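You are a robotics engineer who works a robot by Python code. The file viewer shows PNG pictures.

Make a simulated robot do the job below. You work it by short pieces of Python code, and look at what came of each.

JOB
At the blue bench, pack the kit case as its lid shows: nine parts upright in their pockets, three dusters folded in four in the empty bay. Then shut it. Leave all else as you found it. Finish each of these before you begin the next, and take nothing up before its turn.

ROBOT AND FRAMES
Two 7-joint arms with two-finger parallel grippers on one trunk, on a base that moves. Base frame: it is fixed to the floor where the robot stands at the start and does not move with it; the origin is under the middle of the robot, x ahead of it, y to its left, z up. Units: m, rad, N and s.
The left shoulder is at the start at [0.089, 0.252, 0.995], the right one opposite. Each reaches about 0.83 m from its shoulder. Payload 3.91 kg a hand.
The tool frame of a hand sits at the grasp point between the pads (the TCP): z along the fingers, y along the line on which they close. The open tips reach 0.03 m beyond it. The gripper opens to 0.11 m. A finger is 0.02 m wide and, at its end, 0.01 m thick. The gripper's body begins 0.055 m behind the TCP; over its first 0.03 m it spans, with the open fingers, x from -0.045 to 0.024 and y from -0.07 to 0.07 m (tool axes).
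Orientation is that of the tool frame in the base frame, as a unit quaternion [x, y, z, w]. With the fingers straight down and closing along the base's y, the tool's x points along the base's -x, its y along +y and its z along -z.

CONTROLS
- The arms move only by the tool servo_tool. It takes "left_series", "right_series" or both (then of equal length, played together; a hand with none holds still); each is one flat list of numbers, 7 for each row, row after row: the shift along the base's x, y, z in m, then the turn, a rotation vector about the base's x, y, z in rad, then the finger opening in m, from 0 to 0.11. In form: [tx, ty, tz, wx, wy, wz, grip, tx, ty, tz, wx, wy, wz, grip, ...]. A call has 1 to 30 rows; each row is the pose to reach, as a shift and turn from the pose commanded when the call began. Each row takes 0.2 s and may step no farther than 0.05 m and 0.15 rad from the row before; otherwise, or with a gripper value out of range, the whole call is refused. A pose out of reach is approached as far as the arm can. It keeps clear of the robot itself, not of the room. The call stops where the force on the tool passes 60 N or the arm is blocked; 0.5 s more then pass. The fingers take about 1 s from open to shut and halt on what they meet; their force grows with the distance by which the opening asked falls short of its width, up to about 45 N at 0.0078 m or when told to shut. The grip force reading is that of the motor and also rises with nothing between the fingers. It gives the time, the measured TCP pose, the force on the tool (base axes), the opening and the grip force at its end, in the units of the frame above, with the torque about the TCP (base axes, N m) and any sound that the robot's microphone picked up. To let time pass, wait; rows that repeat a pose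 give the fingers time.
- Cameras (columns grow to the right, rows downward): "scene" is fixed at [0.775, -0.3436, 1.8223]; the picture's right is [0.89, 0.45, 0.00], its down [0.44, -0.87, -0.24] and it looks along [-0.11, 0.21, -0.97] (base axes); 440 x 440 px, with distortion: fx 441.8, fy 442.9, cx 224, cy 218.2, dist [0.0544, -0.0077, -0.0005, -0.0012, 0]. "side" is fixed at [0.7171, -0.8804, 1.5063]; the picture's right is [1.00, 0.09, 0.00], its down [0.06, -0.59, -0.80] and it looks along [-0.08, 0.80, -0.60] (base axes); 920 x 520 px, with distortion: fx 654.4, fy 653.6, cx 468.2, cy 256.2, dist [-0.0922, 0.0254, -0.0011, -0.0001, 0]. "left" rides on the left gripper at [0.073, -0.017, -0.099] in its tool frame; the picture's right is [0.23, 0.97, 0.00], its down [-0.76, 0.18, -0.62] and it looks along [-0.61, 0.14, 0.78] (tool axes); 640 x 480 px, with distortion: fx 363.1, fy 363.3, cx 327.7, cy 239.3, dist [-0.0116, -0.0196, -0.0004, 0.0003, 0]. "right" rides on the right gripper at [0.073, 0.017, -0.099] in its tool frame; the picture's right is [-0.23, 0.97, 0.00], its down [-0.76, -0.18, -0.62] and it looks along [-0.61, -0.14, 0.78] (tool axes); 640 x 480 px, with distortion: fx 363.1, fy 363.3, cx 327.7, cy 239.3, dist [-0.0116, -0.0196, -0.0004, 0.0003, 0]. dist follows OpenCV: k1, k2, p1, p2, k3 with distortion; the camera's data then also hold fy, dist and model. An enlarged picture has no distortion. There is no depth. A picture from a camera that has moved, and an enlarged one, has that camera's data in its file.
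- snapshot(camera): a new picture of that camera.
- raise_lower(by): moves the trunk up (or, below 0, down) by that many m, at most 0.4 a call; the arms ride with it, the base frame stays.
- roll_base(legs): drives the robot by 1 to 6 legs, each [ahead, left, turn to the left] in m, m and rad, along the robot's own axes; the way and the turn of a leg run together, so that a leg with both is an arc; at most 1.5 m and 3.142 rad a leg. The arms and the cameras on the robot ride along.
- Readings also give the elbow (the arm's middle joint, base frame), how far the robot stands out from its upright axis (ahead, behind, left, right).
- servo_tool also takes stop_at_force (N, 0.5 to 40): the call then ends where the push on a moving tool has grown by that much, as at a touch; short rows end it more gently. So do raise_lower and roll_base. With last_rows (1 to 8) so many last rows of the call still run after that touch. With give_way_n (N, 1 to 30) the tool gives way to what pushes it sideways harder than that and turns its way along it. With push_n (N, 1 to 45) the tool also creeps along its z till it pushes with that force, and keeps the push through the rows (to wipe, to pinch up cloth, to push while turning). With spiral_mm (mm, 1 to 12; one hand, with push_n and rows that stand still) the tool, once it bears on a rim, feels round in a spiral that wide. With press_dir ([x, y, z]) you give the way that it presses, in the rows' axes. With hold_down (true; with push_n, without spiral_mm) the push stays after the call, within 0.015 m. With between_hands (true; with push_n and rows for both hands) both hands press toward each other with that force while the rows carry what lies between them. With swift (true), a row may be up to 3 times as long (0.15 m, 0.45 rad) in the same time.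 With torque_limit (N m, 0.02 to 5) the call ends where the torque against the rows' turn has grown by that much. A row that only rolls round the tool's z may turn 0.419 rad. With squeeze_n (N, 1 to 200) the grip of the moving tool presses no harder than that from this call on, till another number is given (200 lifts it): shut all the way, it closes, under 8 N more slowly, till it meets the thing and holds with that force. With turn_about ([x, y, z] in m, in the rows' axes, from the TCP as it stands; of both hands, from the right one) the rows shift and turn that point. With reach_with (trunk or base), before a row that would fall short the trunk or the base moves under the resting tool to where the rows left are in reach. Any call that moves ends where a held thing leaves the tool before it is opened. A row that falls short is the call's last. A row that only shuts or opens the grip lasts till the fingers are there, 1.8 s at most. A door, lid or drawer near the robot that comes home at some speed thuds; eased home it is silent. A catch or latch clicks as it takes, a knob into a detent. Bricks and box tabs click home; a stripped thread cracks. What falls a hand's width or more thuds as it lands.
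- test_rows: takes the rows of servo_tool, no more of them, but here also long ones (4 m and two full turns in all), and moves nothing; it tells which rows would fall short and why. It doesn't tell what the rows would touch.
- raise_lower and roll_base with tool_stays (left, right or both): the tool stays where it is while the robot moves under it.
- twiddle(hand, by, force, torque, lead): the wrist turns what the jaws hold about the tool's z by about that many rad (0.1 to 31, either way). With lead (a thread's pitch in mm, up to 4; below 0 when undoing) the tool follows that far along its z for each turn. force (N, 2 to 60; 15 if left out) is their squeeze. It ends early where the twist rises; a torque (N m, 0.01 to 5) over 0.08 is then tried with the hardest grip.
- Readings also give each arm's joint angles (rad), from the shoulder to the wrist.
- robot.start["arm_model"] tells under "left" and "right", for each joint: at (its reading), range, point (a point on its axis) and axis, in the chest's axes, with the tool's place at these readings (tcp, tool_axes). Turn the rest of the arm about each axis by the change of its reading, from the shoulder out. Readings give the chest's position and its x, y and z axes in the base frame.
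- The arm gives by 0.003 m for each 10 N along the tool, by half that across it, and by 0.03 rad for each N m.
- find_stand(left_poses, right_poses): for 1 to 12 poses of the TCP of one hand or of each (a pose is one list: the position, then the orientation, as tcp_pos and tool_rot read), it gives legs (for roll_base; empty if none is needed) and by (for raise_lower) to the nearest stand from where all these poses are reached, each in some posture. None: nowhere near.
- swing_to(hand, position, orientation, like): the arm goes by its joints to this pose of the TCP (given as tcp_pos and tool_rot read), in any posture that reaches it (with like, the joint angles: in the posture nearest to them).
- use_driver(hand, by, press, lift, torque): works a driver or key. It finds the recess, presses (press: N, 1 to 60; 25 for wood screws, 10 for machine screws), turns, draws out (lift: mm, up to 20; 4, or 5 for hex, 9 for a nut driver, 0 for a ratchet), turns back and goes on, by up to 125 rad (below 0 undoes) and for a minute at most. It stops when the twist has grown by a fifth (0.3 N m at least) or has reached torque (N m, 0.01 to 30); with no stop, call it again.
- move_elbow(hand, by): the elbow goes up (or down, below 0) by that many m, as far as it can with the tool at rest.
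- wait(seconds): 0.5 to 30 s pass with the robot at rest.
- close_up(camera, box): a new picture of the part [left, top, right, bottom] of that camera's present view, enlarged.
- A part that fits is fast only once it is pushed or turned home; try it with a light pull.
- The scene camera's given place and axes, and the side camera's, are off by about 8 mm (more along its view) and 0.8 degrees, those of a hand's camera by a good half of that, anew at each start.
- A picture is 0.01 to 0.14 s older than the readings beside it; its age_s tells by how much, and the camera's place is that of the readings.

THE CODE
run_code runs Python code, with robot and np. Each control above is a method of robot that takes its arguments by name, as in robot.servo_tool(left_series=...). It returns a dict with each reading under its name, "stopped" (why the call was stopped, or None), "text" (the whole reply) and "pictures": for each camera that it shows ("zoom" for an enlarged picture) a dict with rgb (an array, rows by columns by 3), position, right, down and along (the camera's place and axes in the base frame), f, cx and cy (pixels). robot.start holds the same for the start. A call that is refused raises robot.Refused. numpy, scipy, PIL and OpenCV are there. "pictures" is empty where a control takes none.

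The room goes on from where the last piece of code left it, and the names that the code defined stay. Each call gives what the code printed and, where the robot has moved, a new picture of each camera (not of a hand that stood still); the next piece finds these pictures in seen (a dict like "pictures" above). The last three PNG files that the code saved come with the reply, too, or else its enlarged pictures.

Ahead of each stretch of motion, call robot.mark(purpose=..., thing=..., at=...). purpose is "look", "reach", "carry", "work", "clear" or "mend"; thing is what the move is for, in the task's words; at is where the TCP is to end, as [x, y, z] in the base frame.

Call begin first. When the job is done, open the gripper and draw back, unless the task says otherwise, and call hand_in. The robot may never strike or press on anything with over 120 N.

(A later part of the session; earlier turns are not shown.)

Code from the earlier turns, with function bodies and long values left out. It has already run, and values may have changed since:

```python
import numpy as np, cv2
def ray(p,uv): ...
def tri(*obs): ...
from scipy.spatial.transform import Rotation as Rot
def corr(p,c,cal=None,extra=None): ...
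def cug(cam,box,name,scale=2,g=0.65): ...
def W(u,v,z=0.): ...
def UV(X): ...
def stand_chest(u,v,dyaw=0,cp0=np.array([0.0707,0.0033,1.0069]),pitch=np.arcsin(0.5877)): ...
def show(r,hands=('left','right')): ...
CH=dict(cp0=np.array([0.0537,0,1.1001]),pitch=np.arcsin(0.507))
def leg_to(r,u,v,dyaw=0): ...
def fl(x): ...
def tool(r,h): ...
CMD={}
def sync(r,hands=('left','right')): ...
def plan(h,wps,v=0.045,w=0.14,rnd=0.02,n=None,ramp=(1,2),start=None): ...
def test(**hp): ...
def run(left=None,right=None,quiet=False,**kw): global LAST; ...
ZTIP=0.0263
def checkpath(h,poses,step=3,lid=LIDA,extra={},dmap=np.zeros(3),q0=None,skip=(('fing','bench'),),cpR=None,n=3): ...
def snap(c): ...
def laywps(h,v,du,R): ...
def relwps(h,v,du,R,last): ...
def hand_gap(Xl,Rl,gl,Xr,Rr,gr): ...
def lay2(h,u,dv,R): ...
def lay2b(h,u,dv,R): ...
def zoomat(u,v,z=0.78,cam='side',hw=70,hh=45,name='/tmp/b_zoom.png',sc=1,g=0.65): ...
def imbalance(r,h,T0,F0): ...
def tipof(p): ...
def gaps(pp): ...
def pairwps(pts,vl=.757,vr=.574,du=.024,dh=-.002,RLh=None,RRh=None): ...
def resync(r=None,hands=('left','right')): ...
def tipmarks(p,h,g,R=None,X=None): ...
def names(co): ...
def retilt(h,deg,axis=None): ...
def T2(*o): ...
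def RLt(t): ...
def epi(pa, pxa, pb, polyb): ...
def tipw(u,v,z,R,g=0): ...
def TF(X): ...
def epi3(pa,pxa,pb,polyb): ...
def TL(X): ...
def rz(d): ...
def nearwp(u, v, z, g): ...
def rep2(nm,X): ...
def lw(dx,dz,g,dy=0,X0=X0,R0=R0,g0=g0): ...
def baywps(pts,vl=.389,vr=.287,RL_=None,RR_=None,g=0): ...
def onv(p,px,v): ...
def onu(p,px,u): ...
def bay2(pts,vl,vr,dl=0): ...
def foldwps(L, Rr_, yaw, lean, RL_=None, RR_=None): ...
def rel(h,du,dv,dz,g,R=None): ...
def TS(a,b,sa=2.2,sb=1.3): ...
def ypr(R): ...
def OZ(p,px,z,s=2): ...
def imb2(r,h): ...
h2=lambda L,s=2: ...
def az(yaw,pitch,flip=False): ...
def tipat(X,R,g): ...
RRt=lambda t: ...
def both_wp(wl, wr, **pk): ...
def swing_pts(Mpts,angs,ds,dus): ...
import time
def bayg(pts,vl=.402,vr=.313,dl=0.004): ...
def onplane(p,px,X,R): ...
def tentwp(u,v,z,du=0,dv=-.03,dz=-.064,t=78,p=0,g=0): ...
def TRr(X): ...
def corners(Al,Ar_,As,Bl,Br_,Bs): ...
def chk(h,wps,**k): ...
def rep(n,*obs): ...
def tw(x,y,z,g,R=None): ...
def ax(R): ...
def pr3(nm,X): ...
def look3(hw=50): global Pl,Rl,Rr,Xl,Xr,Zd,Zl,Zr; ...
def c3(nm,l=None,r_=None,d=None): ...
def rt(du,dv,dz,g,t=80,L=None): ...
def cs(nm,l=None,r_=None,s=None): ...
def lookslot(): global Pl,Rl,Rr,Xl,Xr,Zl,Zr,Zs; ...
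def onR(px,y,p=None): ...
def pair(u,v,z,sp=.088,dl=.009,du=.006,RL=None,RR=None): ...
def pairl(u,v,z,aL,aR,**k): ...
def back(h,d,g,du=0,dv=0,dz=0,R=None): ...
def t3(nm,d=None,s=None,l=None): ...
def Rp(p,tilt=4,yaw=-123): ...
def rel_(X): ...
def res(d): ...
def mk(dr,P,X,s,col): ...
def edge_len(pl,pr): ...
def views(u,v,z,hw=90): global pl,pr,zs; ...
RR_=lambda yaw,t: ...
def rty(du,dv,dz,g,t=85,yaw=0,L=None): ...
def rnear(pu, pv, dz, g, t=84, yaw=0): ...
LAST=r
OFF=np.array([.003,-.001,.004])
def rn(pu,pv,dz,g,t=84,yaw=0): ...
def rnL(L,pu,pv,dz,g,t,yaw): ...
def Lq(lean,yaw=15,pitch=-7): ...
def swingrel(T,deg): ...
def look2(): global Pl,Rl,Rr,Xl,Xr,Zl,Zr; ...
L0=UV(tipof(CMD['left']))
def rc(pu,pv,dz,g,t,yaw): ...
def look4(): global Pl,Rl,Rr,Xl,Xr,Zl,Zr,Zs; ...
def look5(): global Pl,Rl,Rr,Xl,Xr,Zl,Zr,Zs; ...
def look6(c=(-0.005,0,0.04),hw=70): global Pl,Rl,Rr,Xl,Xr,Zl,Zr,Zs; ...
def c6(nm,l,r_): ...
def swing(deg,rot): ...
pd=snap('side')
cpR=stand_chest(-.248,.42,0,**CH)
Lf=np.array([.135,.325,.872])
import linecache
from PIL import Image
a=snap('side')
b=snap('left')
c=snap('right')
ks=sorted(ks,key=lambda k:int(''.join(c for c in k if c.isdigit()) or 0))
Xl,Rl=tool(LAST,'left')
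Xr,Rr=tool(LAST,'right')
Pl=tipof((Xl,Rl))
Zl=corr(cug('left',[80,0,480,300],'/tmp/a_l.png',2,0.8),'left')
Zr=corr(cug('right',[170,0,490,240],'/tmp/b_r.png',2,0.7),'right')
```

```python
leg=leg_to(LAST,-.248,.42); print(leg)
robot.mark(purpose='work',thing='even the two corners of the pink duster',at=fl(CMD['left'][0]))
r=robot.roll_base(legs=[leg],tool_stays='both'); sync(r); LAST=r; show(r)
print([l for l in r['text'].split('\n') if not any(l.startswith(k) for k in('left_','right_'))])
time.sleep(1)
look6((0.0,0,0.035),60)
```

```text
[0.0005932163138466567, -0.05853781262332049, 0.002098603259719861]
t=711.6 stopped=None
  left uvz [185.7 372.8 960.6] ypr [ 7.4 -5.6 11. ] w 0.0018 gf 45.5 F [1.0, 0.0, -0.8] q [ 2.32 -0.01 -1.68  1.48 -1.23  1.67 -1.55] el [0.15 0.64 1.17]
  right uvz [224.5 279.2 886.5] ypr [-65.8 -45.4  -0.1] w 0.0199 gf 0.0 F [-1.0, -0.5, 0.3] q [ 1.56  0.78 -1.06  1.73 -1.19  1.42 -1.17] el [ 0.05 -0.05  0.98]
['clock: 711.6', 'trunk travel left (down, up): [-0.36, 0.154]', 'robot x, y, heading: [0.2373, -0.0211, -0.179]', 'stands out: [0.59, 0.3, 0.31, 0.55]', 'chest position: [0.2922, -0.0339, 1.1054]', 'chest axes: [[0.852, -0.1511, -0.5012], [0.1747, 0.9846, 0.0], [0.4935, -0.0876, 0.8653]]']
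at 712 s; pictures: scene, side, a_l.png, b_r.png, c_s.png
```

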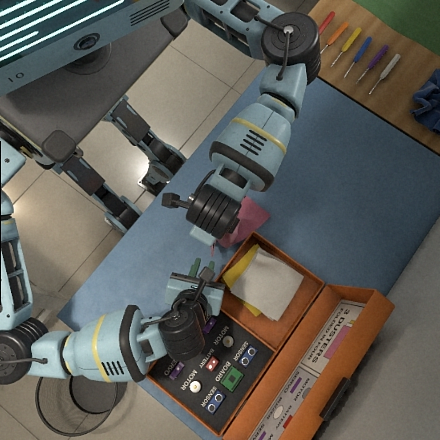

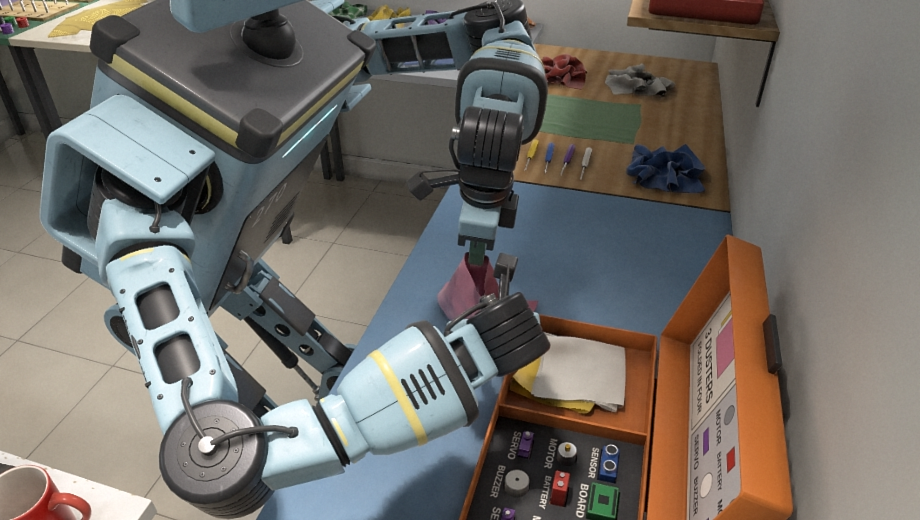

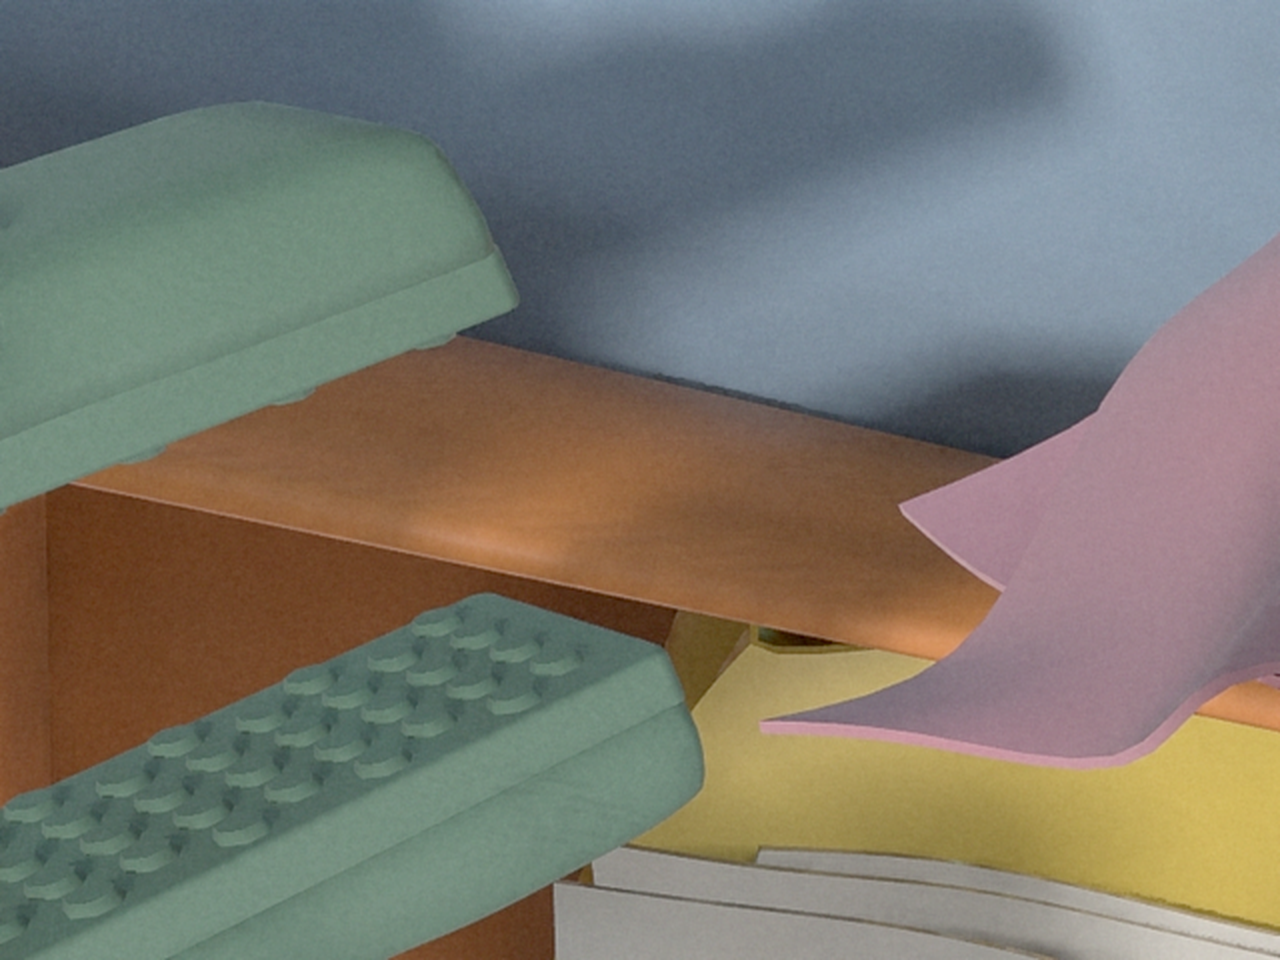

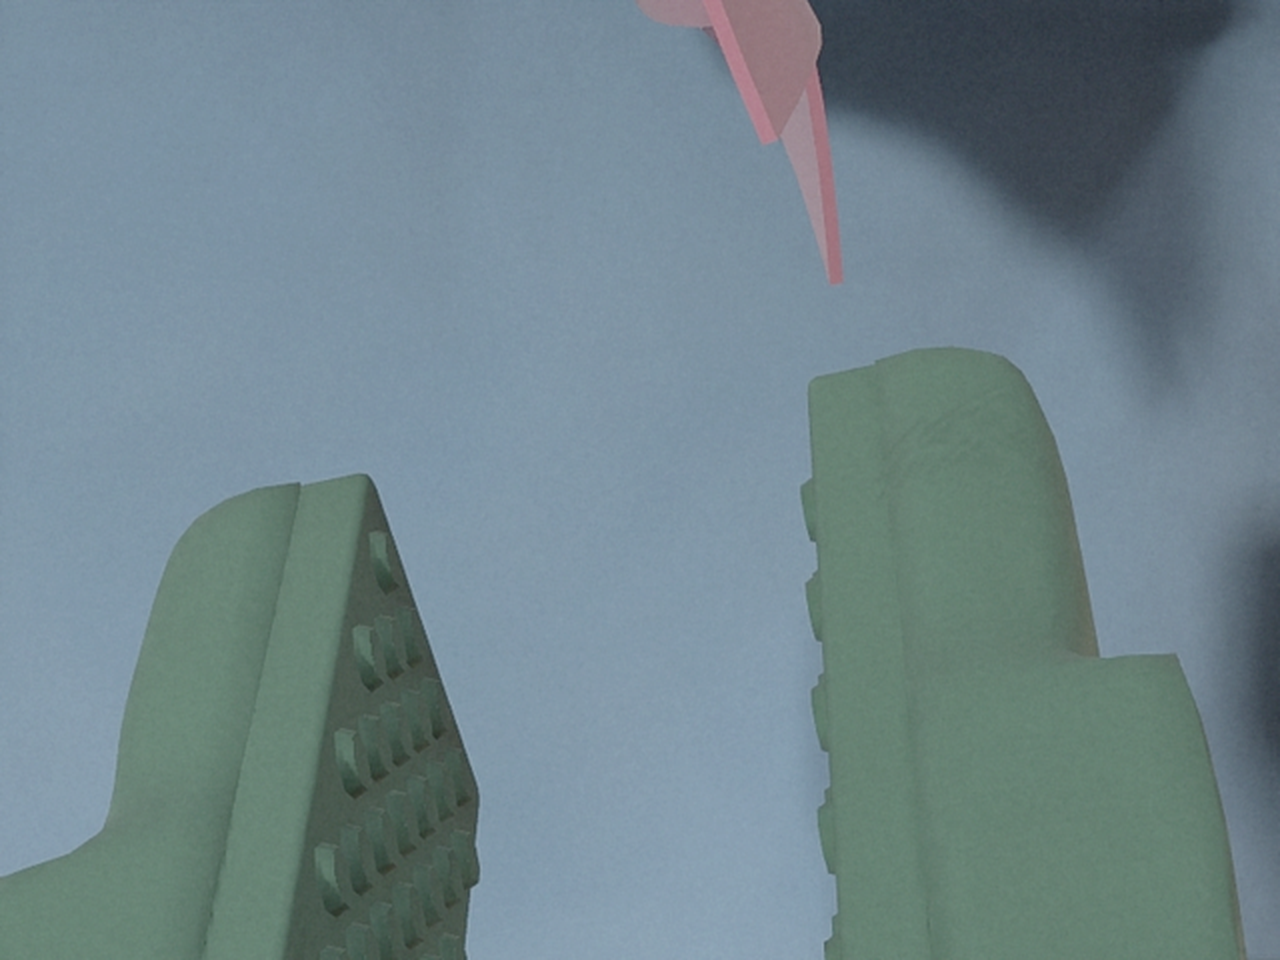

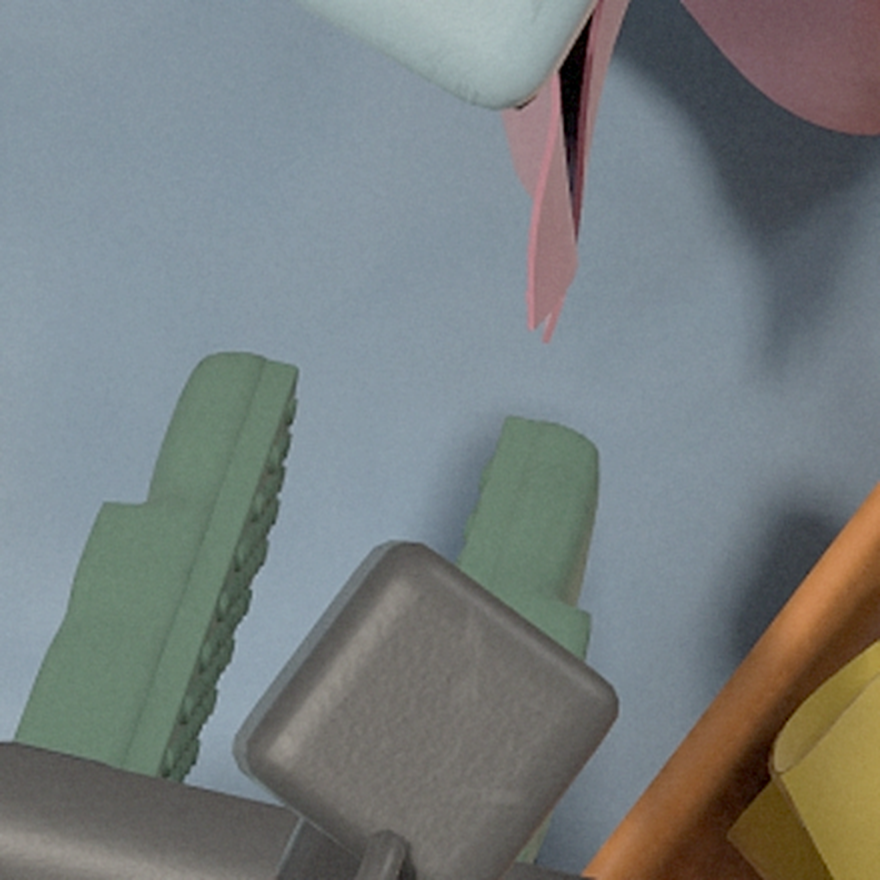

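```python
Ft=tri((Zl,(520/2,300/2)),(Zr,(368/2,475/2)))[0]; bias=np.array([10,-10,26.3])-TRr(Ft); print(bias)
Ft2=tri((Zl,(665/2,645/2)),(Zr,(810/2,380/2)))[0]; print(np.array([10,10,26.3])-TRr(Ft2))
A=c6('A',(762,725),(768,141)); B=c6('B',(901,506),(836,283)); C=c6('cross',(1004,590),(816,66))
Ap=Pl+np.array([0,0,.010]); L0=UV(Pl); print(L0)
a_=(A-Ap)/np.linalg.norm(A-Ap); b_=(B-Ap)/np.linalg.norm(B-Ap); print(np.degrees(np.arccos(a_@b_)))
print('apex in right',TRr(Ap)+bias)
```

```text
[ 5.   3.2 -3.9]
[ 5.1  1.3 -4.1]
A [23.3 12.8 23.4] rel left [ 37. -65. -55.] 93 [0.0015, 0.0015]
B [ 4.6 12.7 47.7] rel left [ 36. -61. -85.] 111 [0.0015, 0.0015]
cross [18.1 14.5 44.4] rel left [ 34. -54. -73.] 97 [0.0013, 0.0013]
[0.1826 0.3775 0.9349]
12.511673780296684
apex in right [121.6   5.3  31. ]
at 712 s; pictures: none, as the robot has not moved
```

```python
Rn=Rot.from_euler('z',np.radians(26))*RRt(50)
PT=Xr+Rr.apply([.0115,.0125,.0565]); Xt=PT-Rn.apply([.010,0,ZTIP])
wr=[(Xt-Rn.apply([0,0,.019]),Rn,.016),(Xt,Rn,.012)]
pr_=plan('right',wr,v=0.009,w=0.08,rnd=0.006)
print(len(pr_),[int(1000*hand_gap(*CMD['left'],*p)[0]) for p in pr_],np.round((UV(tipof(pr_[-1]))-L0)*1000)); t=test(right=pr_); print(t); assert 'every row' in t
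checkpath('right',pr_,step=30)
assert min(hand_gap(*CMD['left'],*p)[0] for p in pr_)>.012
robot.mark(purpose='reach',thing='far corner of the pink duster',at=fl(pr_[-1][0]))
r=run(right=pr_); time.sleep(1)
look6((0.008,0,0.02),50)
```

```text
6 [24, 27, 28, 24, 21, 20] [ 36. -55. -88.]
every row is in reach
0 [227. 283. 884.] e0.000 m0.59 el [ 0.05 -0.04  0.98] [('fing-case', 55), ('body-case', 87), ('body-bench', 123)]
5 [228. 304. 864.] e0.000 m0.62 el [ 0.06 -0.03  0.96] [('fing-case', 37), ('body-case', 63), ('body-bench', 99)]
t=713.5 stopped=None
  right uvz [227.3 304.5 864.2] ypr [-63.8 -49.7   0.1] w 0.0109 gf 0.1 F [-0.9, -0.3, 0.4] q [ 1.52  0.71 -1.06  1.65 -1.18  1.39 -1.25] el [ 0.06 -0.03  0.96]
   > right joints allow a turn about the tool's z of: [5.061, -1.745]
at 714 s; pictures: scene, right, side, a_l.png, b_r.png, c_s.png
```

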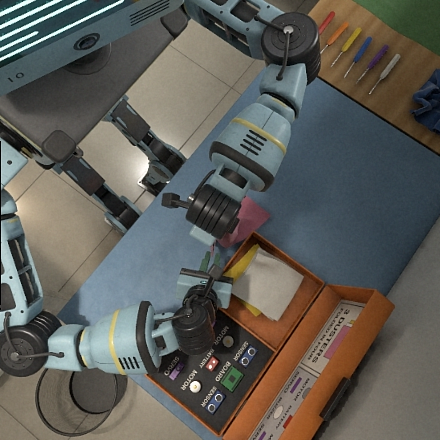

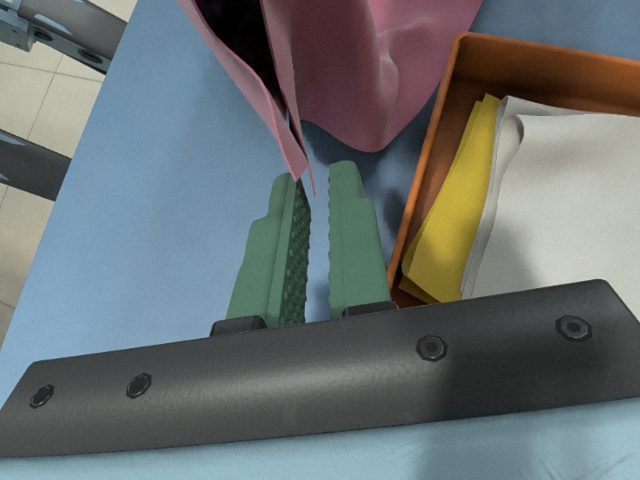

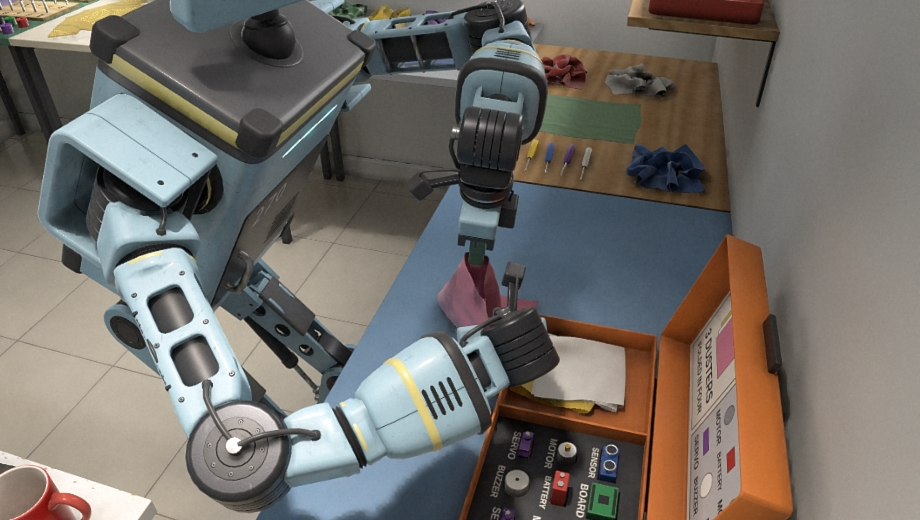

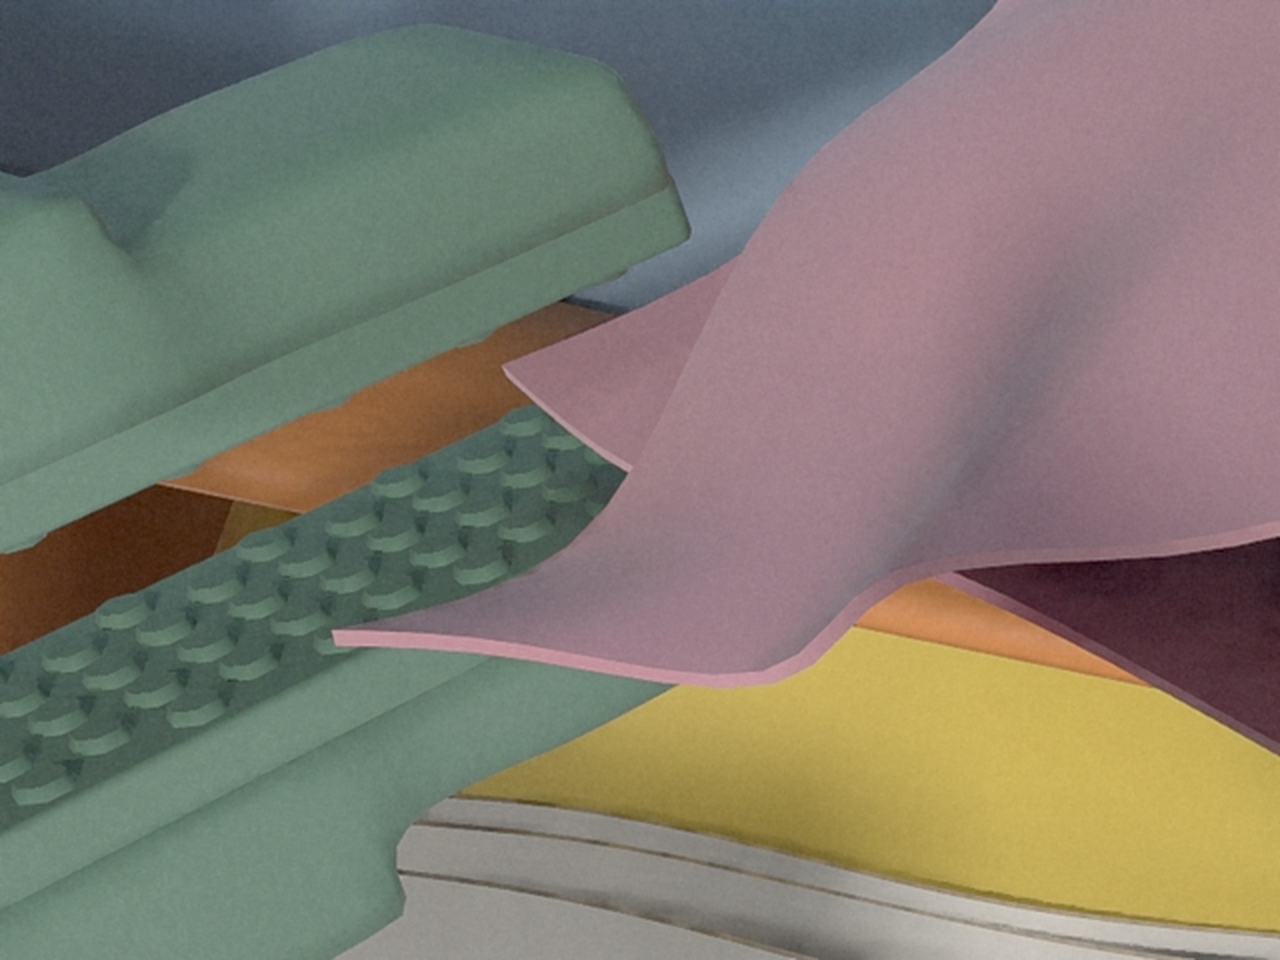

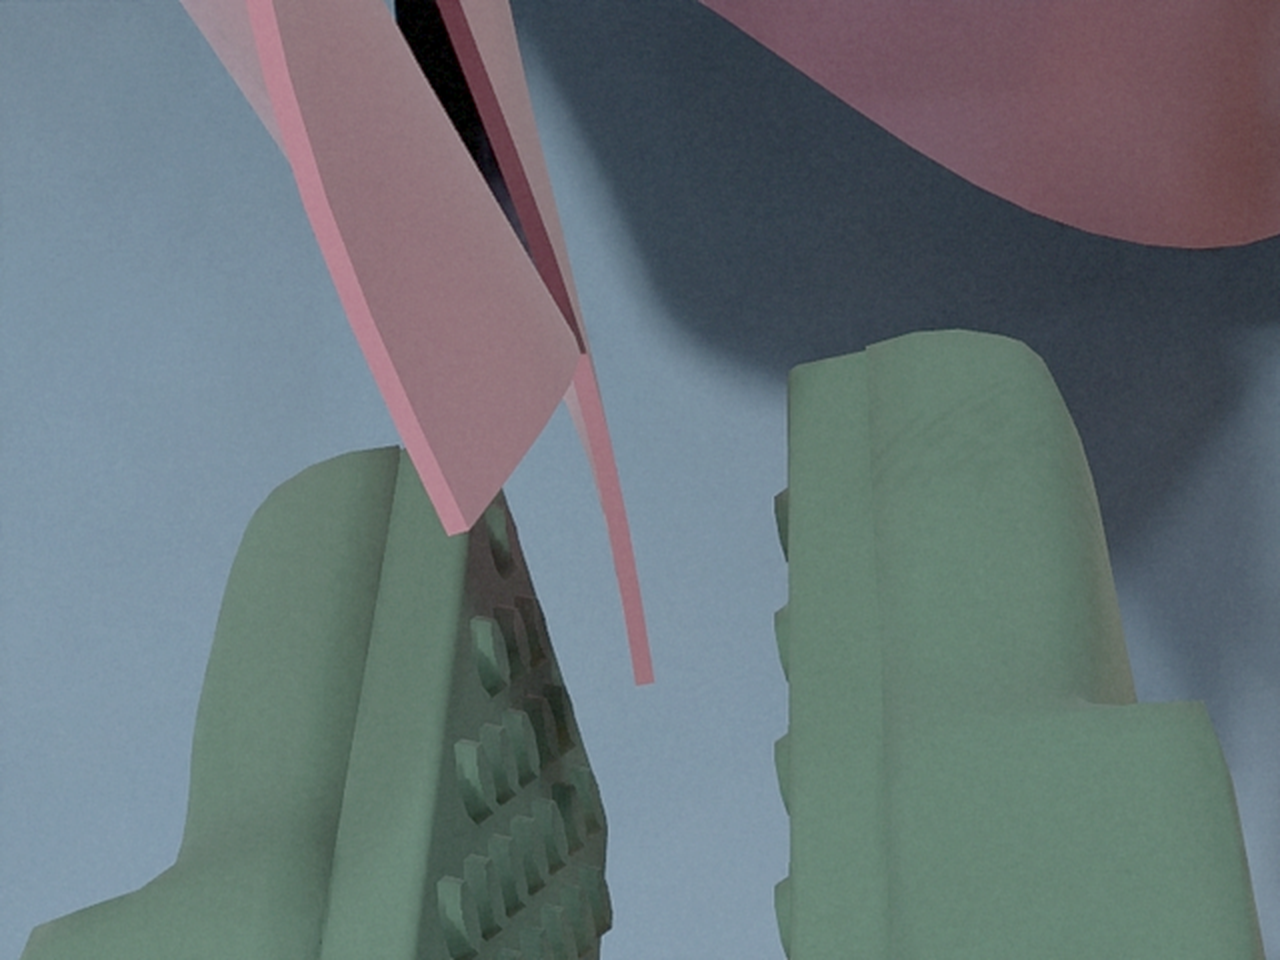

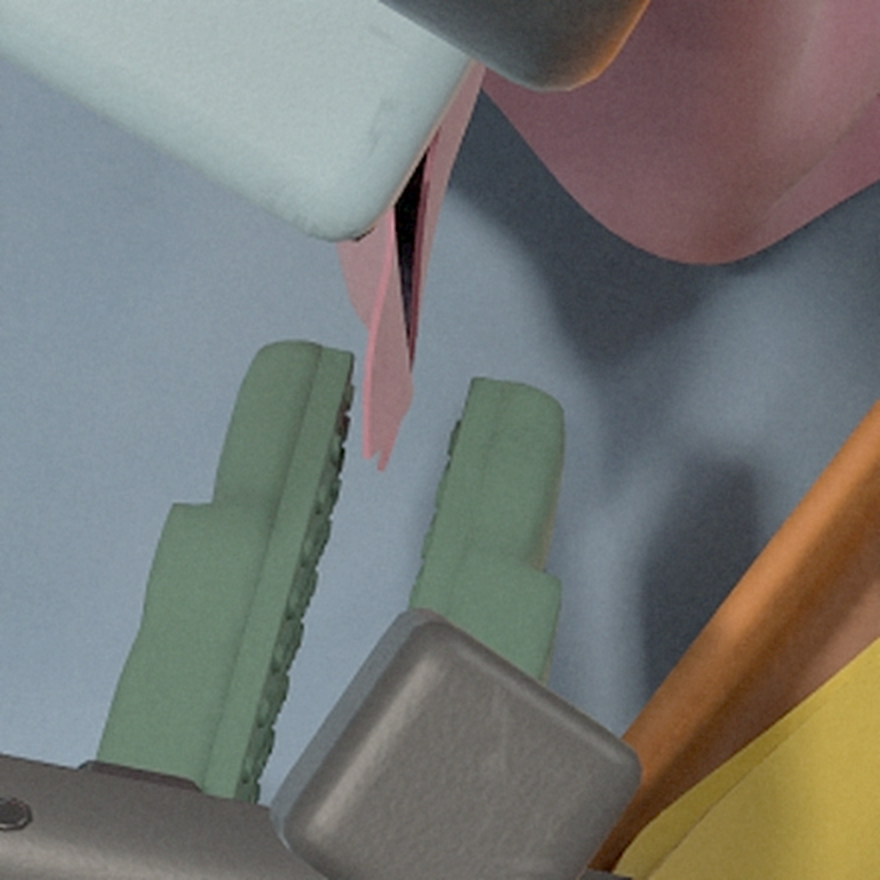

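```python
Ft=tri((Zl,(690/2,235/2)),(Zr,(480/2,435/2)))[0]; bias=np.array([10,-5.45,26.3])-TRr(Ft); print('bias',bias)
A=c6('A',(335,637),(458,533)); B=c6('B',(504,369),(645,684)); c6('cross',(630,468),(584,352))
X0,R0,_=CMD['right']; X1=X0+R0.apply([.0003,.0003,.002])
robot.mark(purpose='work',thing='even the two corners of the pink duster',at=fl(X1))
r=run(right=[[X1,R0,.007],[X1,R0,0],[X1,R0,0],[X1,R0,0],[X1,R0,0]],squeeze_n=40)
look2()
```

```text
bias [ 4.7   3.25 -3.5 ]
A [22.9  0.  -5.6] rel left [ 37. -65. -55.] 93 [0.0013, 0.0013]
B [ 2.4 -0.2 17.3] rel left [ 35. -61. -86.] 111 [0.0014, 0.0014]
cross [18.1  1.5 14.4] rel left [ 33. -54. -72.] 96 [0.0017, 0.0017]
t=715.0 stopped=None
  right uvz [227.2 306.1 862.8] ypr [-63.8 -49.7   0.1] w 0.0014 gf 45.8 F [-0.8, -0.5, 0.5] q [ 1.52  0.7  -1.06  1.65 -1.18  1.39 -1.24] el [ 0.06 -0.03  0.96]
   > right joints allow a turn about the tool's z of: [5.061, -1.745]
at 715 s; pictures: scene, right, side, a_l.png, b_r.png
```

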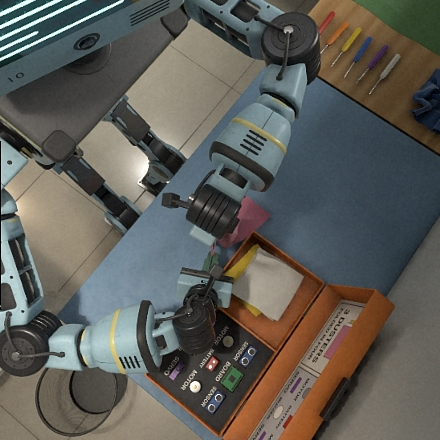

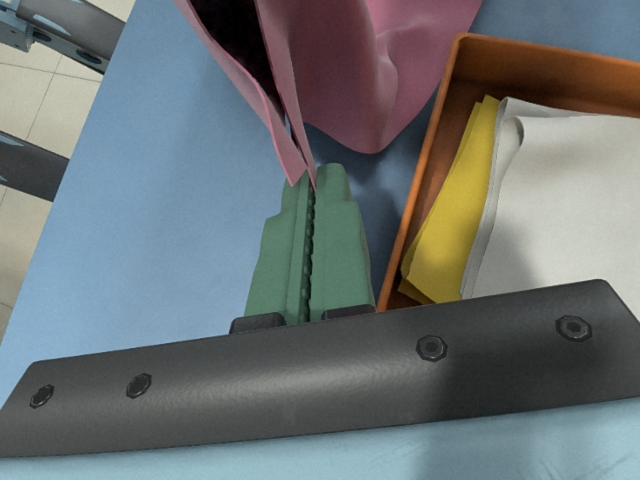

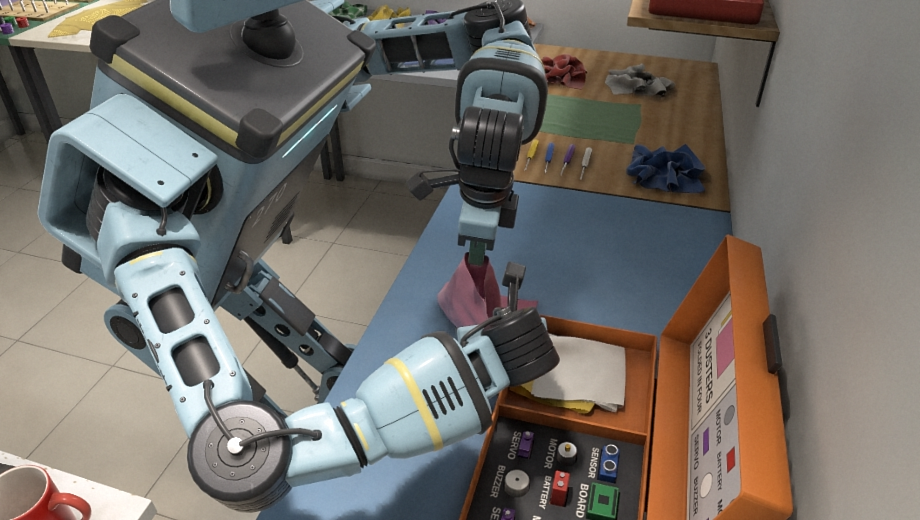

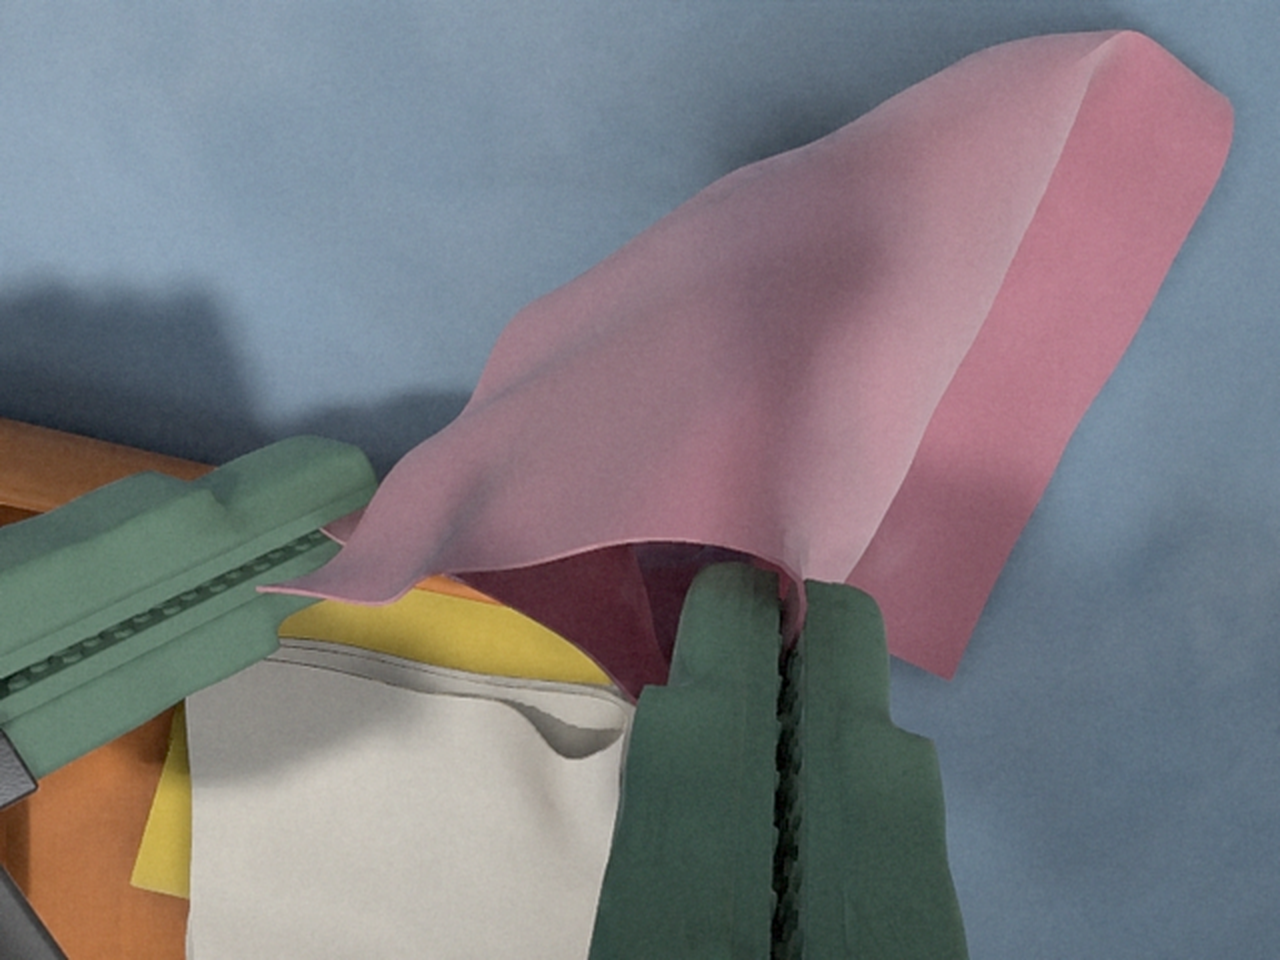

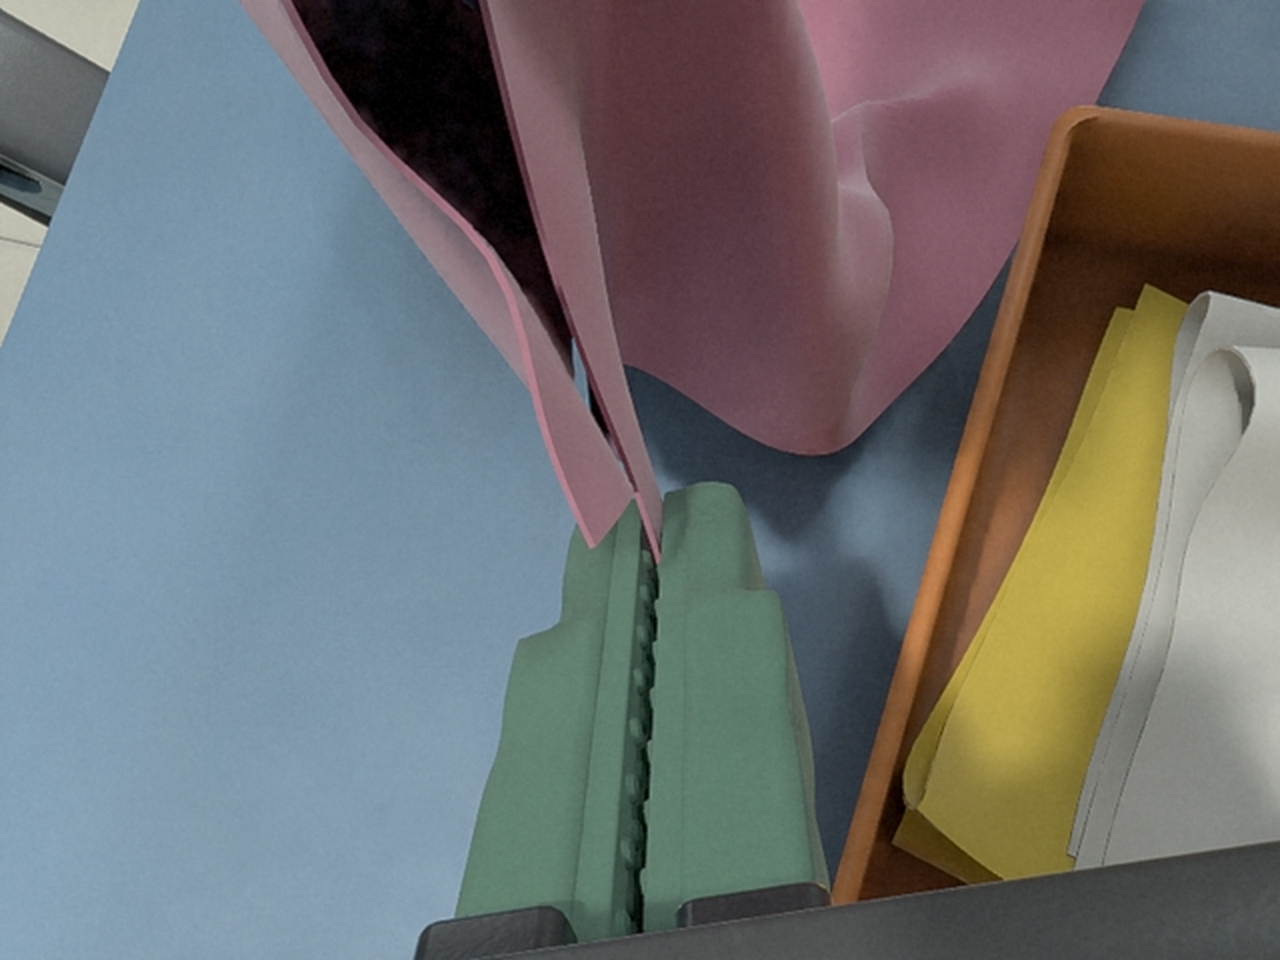

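```python
X1,R0,_=CMD['right']; Lnow=UV(tipof(CMD['left'])); Pc0=UV(X1+R0.apply([.007,0,.022]))-OFF-(Lnow+[0,0,.010])
rB=np.linalg.norm(Pc0); th0=np.degrees(np.arccos(-Pc0[2]/rB)); ps0=np.degrees(np.arctan2(Pc0[0],-Pc0[1])); print(Lnow,rB,th0,ps0)
def holdB(L,th,ps,t,yaw,dr=0,g=0):
    a,b=np.radians([th,ps]); P=np.array(L)+[0,0,.010]+(rB+dr)*np.array([np.sin(a)*np.sin(b),-np.sin(a)*np.cos(b),-np.cos(a)])+OFF
    R=Rot.from_euler('z',np.radians(yaw))*RRt(t)
    return [W(*P)-R.apply([.007,0,.022]),R,g]
La=Lnow+[-.003,-.003,-.003]; Lb=np.array([.160,.350,.905])
wl=[tipw(*La,Lq(11,6)),tipw(*Lb,Lq(12,5))]
wr=[holdB(La,th0+6,ps0,47,26,-.001),holdB(Lb,th0+10,ps0-9,46,19,-.002)]
pp=both_wp(wl,wr,v=.009,w=.06); print(len(pp['left']),gaps(pp)); t=test(**pp); print(t)
checkpath('right',pp['right'],step=30); checkpath('left',pp['left'],step=30)
```

```text
[0.1826 0.3775 0.9349] 0.11220038557795878 32.59457538707889 32.23978949629935
9 [(18, 109), (17, 109), (16, 109), (15, 108), (15, 108), (15, 108), (15, 108), (15, 108), (15, 108)]
every row is in reach
0 [228. 302. 866.] e0.000 m0.61 el [ 0.06 -0.03  0.96] [('fing-case', 40), ('body-case', 66), ('body-bench', 103)]
8 [199. 261. 848.] e0.000 m0.68 el [ 0.01 -0.07  0.97] [('fing-case', 47), ('body-case', 52), ('body-bench', 88)]
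0 [184. 371. 959.] e0.000 m0.34 el [0.15 0.64 1.17] [('fing-case', 138), ('body-case', 201), ('body-bench', 236)]
8 [163. 345. 931.] e0.000 m0.30 el [0.15 0.61 1.15] [('fing-case', 124), ('body-case', 176), ('body-bench', 206)]
at 715 s; pictures: scene, side
```

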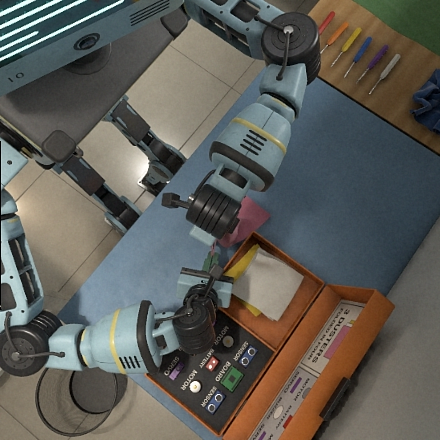

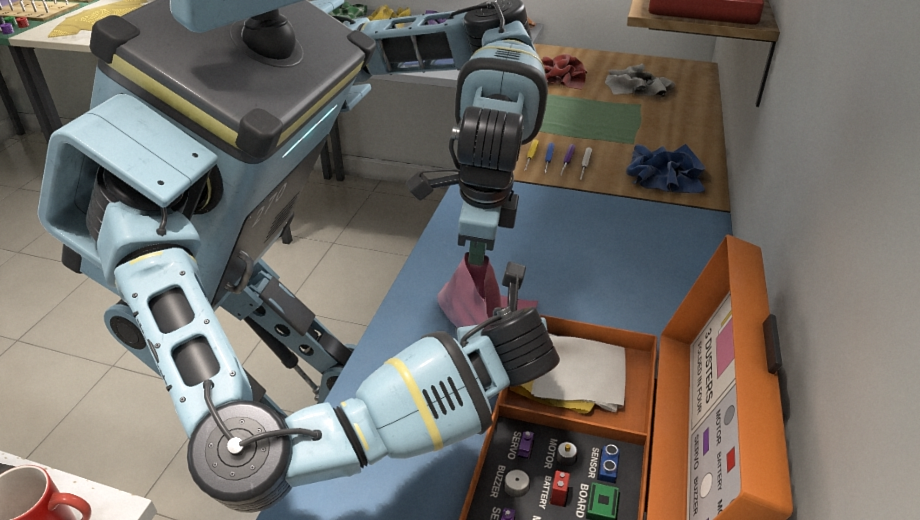

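```python
robot.mark(purpose='work',thing='even the two corners of the pink duster',at=fl(pp['right'][-1][0]))
r=run(**pp); time.sleep(1)
look2(); Zs=zoomat(.18,.38,.80,'scene',55,55,'/tmp/c_s.png',2,0.7)
```

```text
t=717.2 stopped=None
  left uvz [163.7 344.8 930.6] ypr [ 6.4 -6.1 12. ] w 0.0018 gf 44.8 F [0.9, -0.2, -0.7] q [ 2.27 -0.1  -1.7   1.46 -1.26  1.64 -1.51] el [0.15 0.61 1.15]
  right uvz [199.1 260.3 847.9] ypr [-70.7 -46.1   0.1] w 0.0014 gf 44.5 F [-0.8, -0.7, 0.4] q [ 1.43  0.9  -1.05  1.84 -1.23  1.29 -1.17] el [ 0.01 -0.07  0.97]
   > left joints allow a turn about the tool's z of: [1.396, -2.618] | right joints allow a turn about the tool's z of: [4.887, -1.92]
at 717 s; pictures: scene, right, left, side, a_l.png, b_r.png, c_s.png
```

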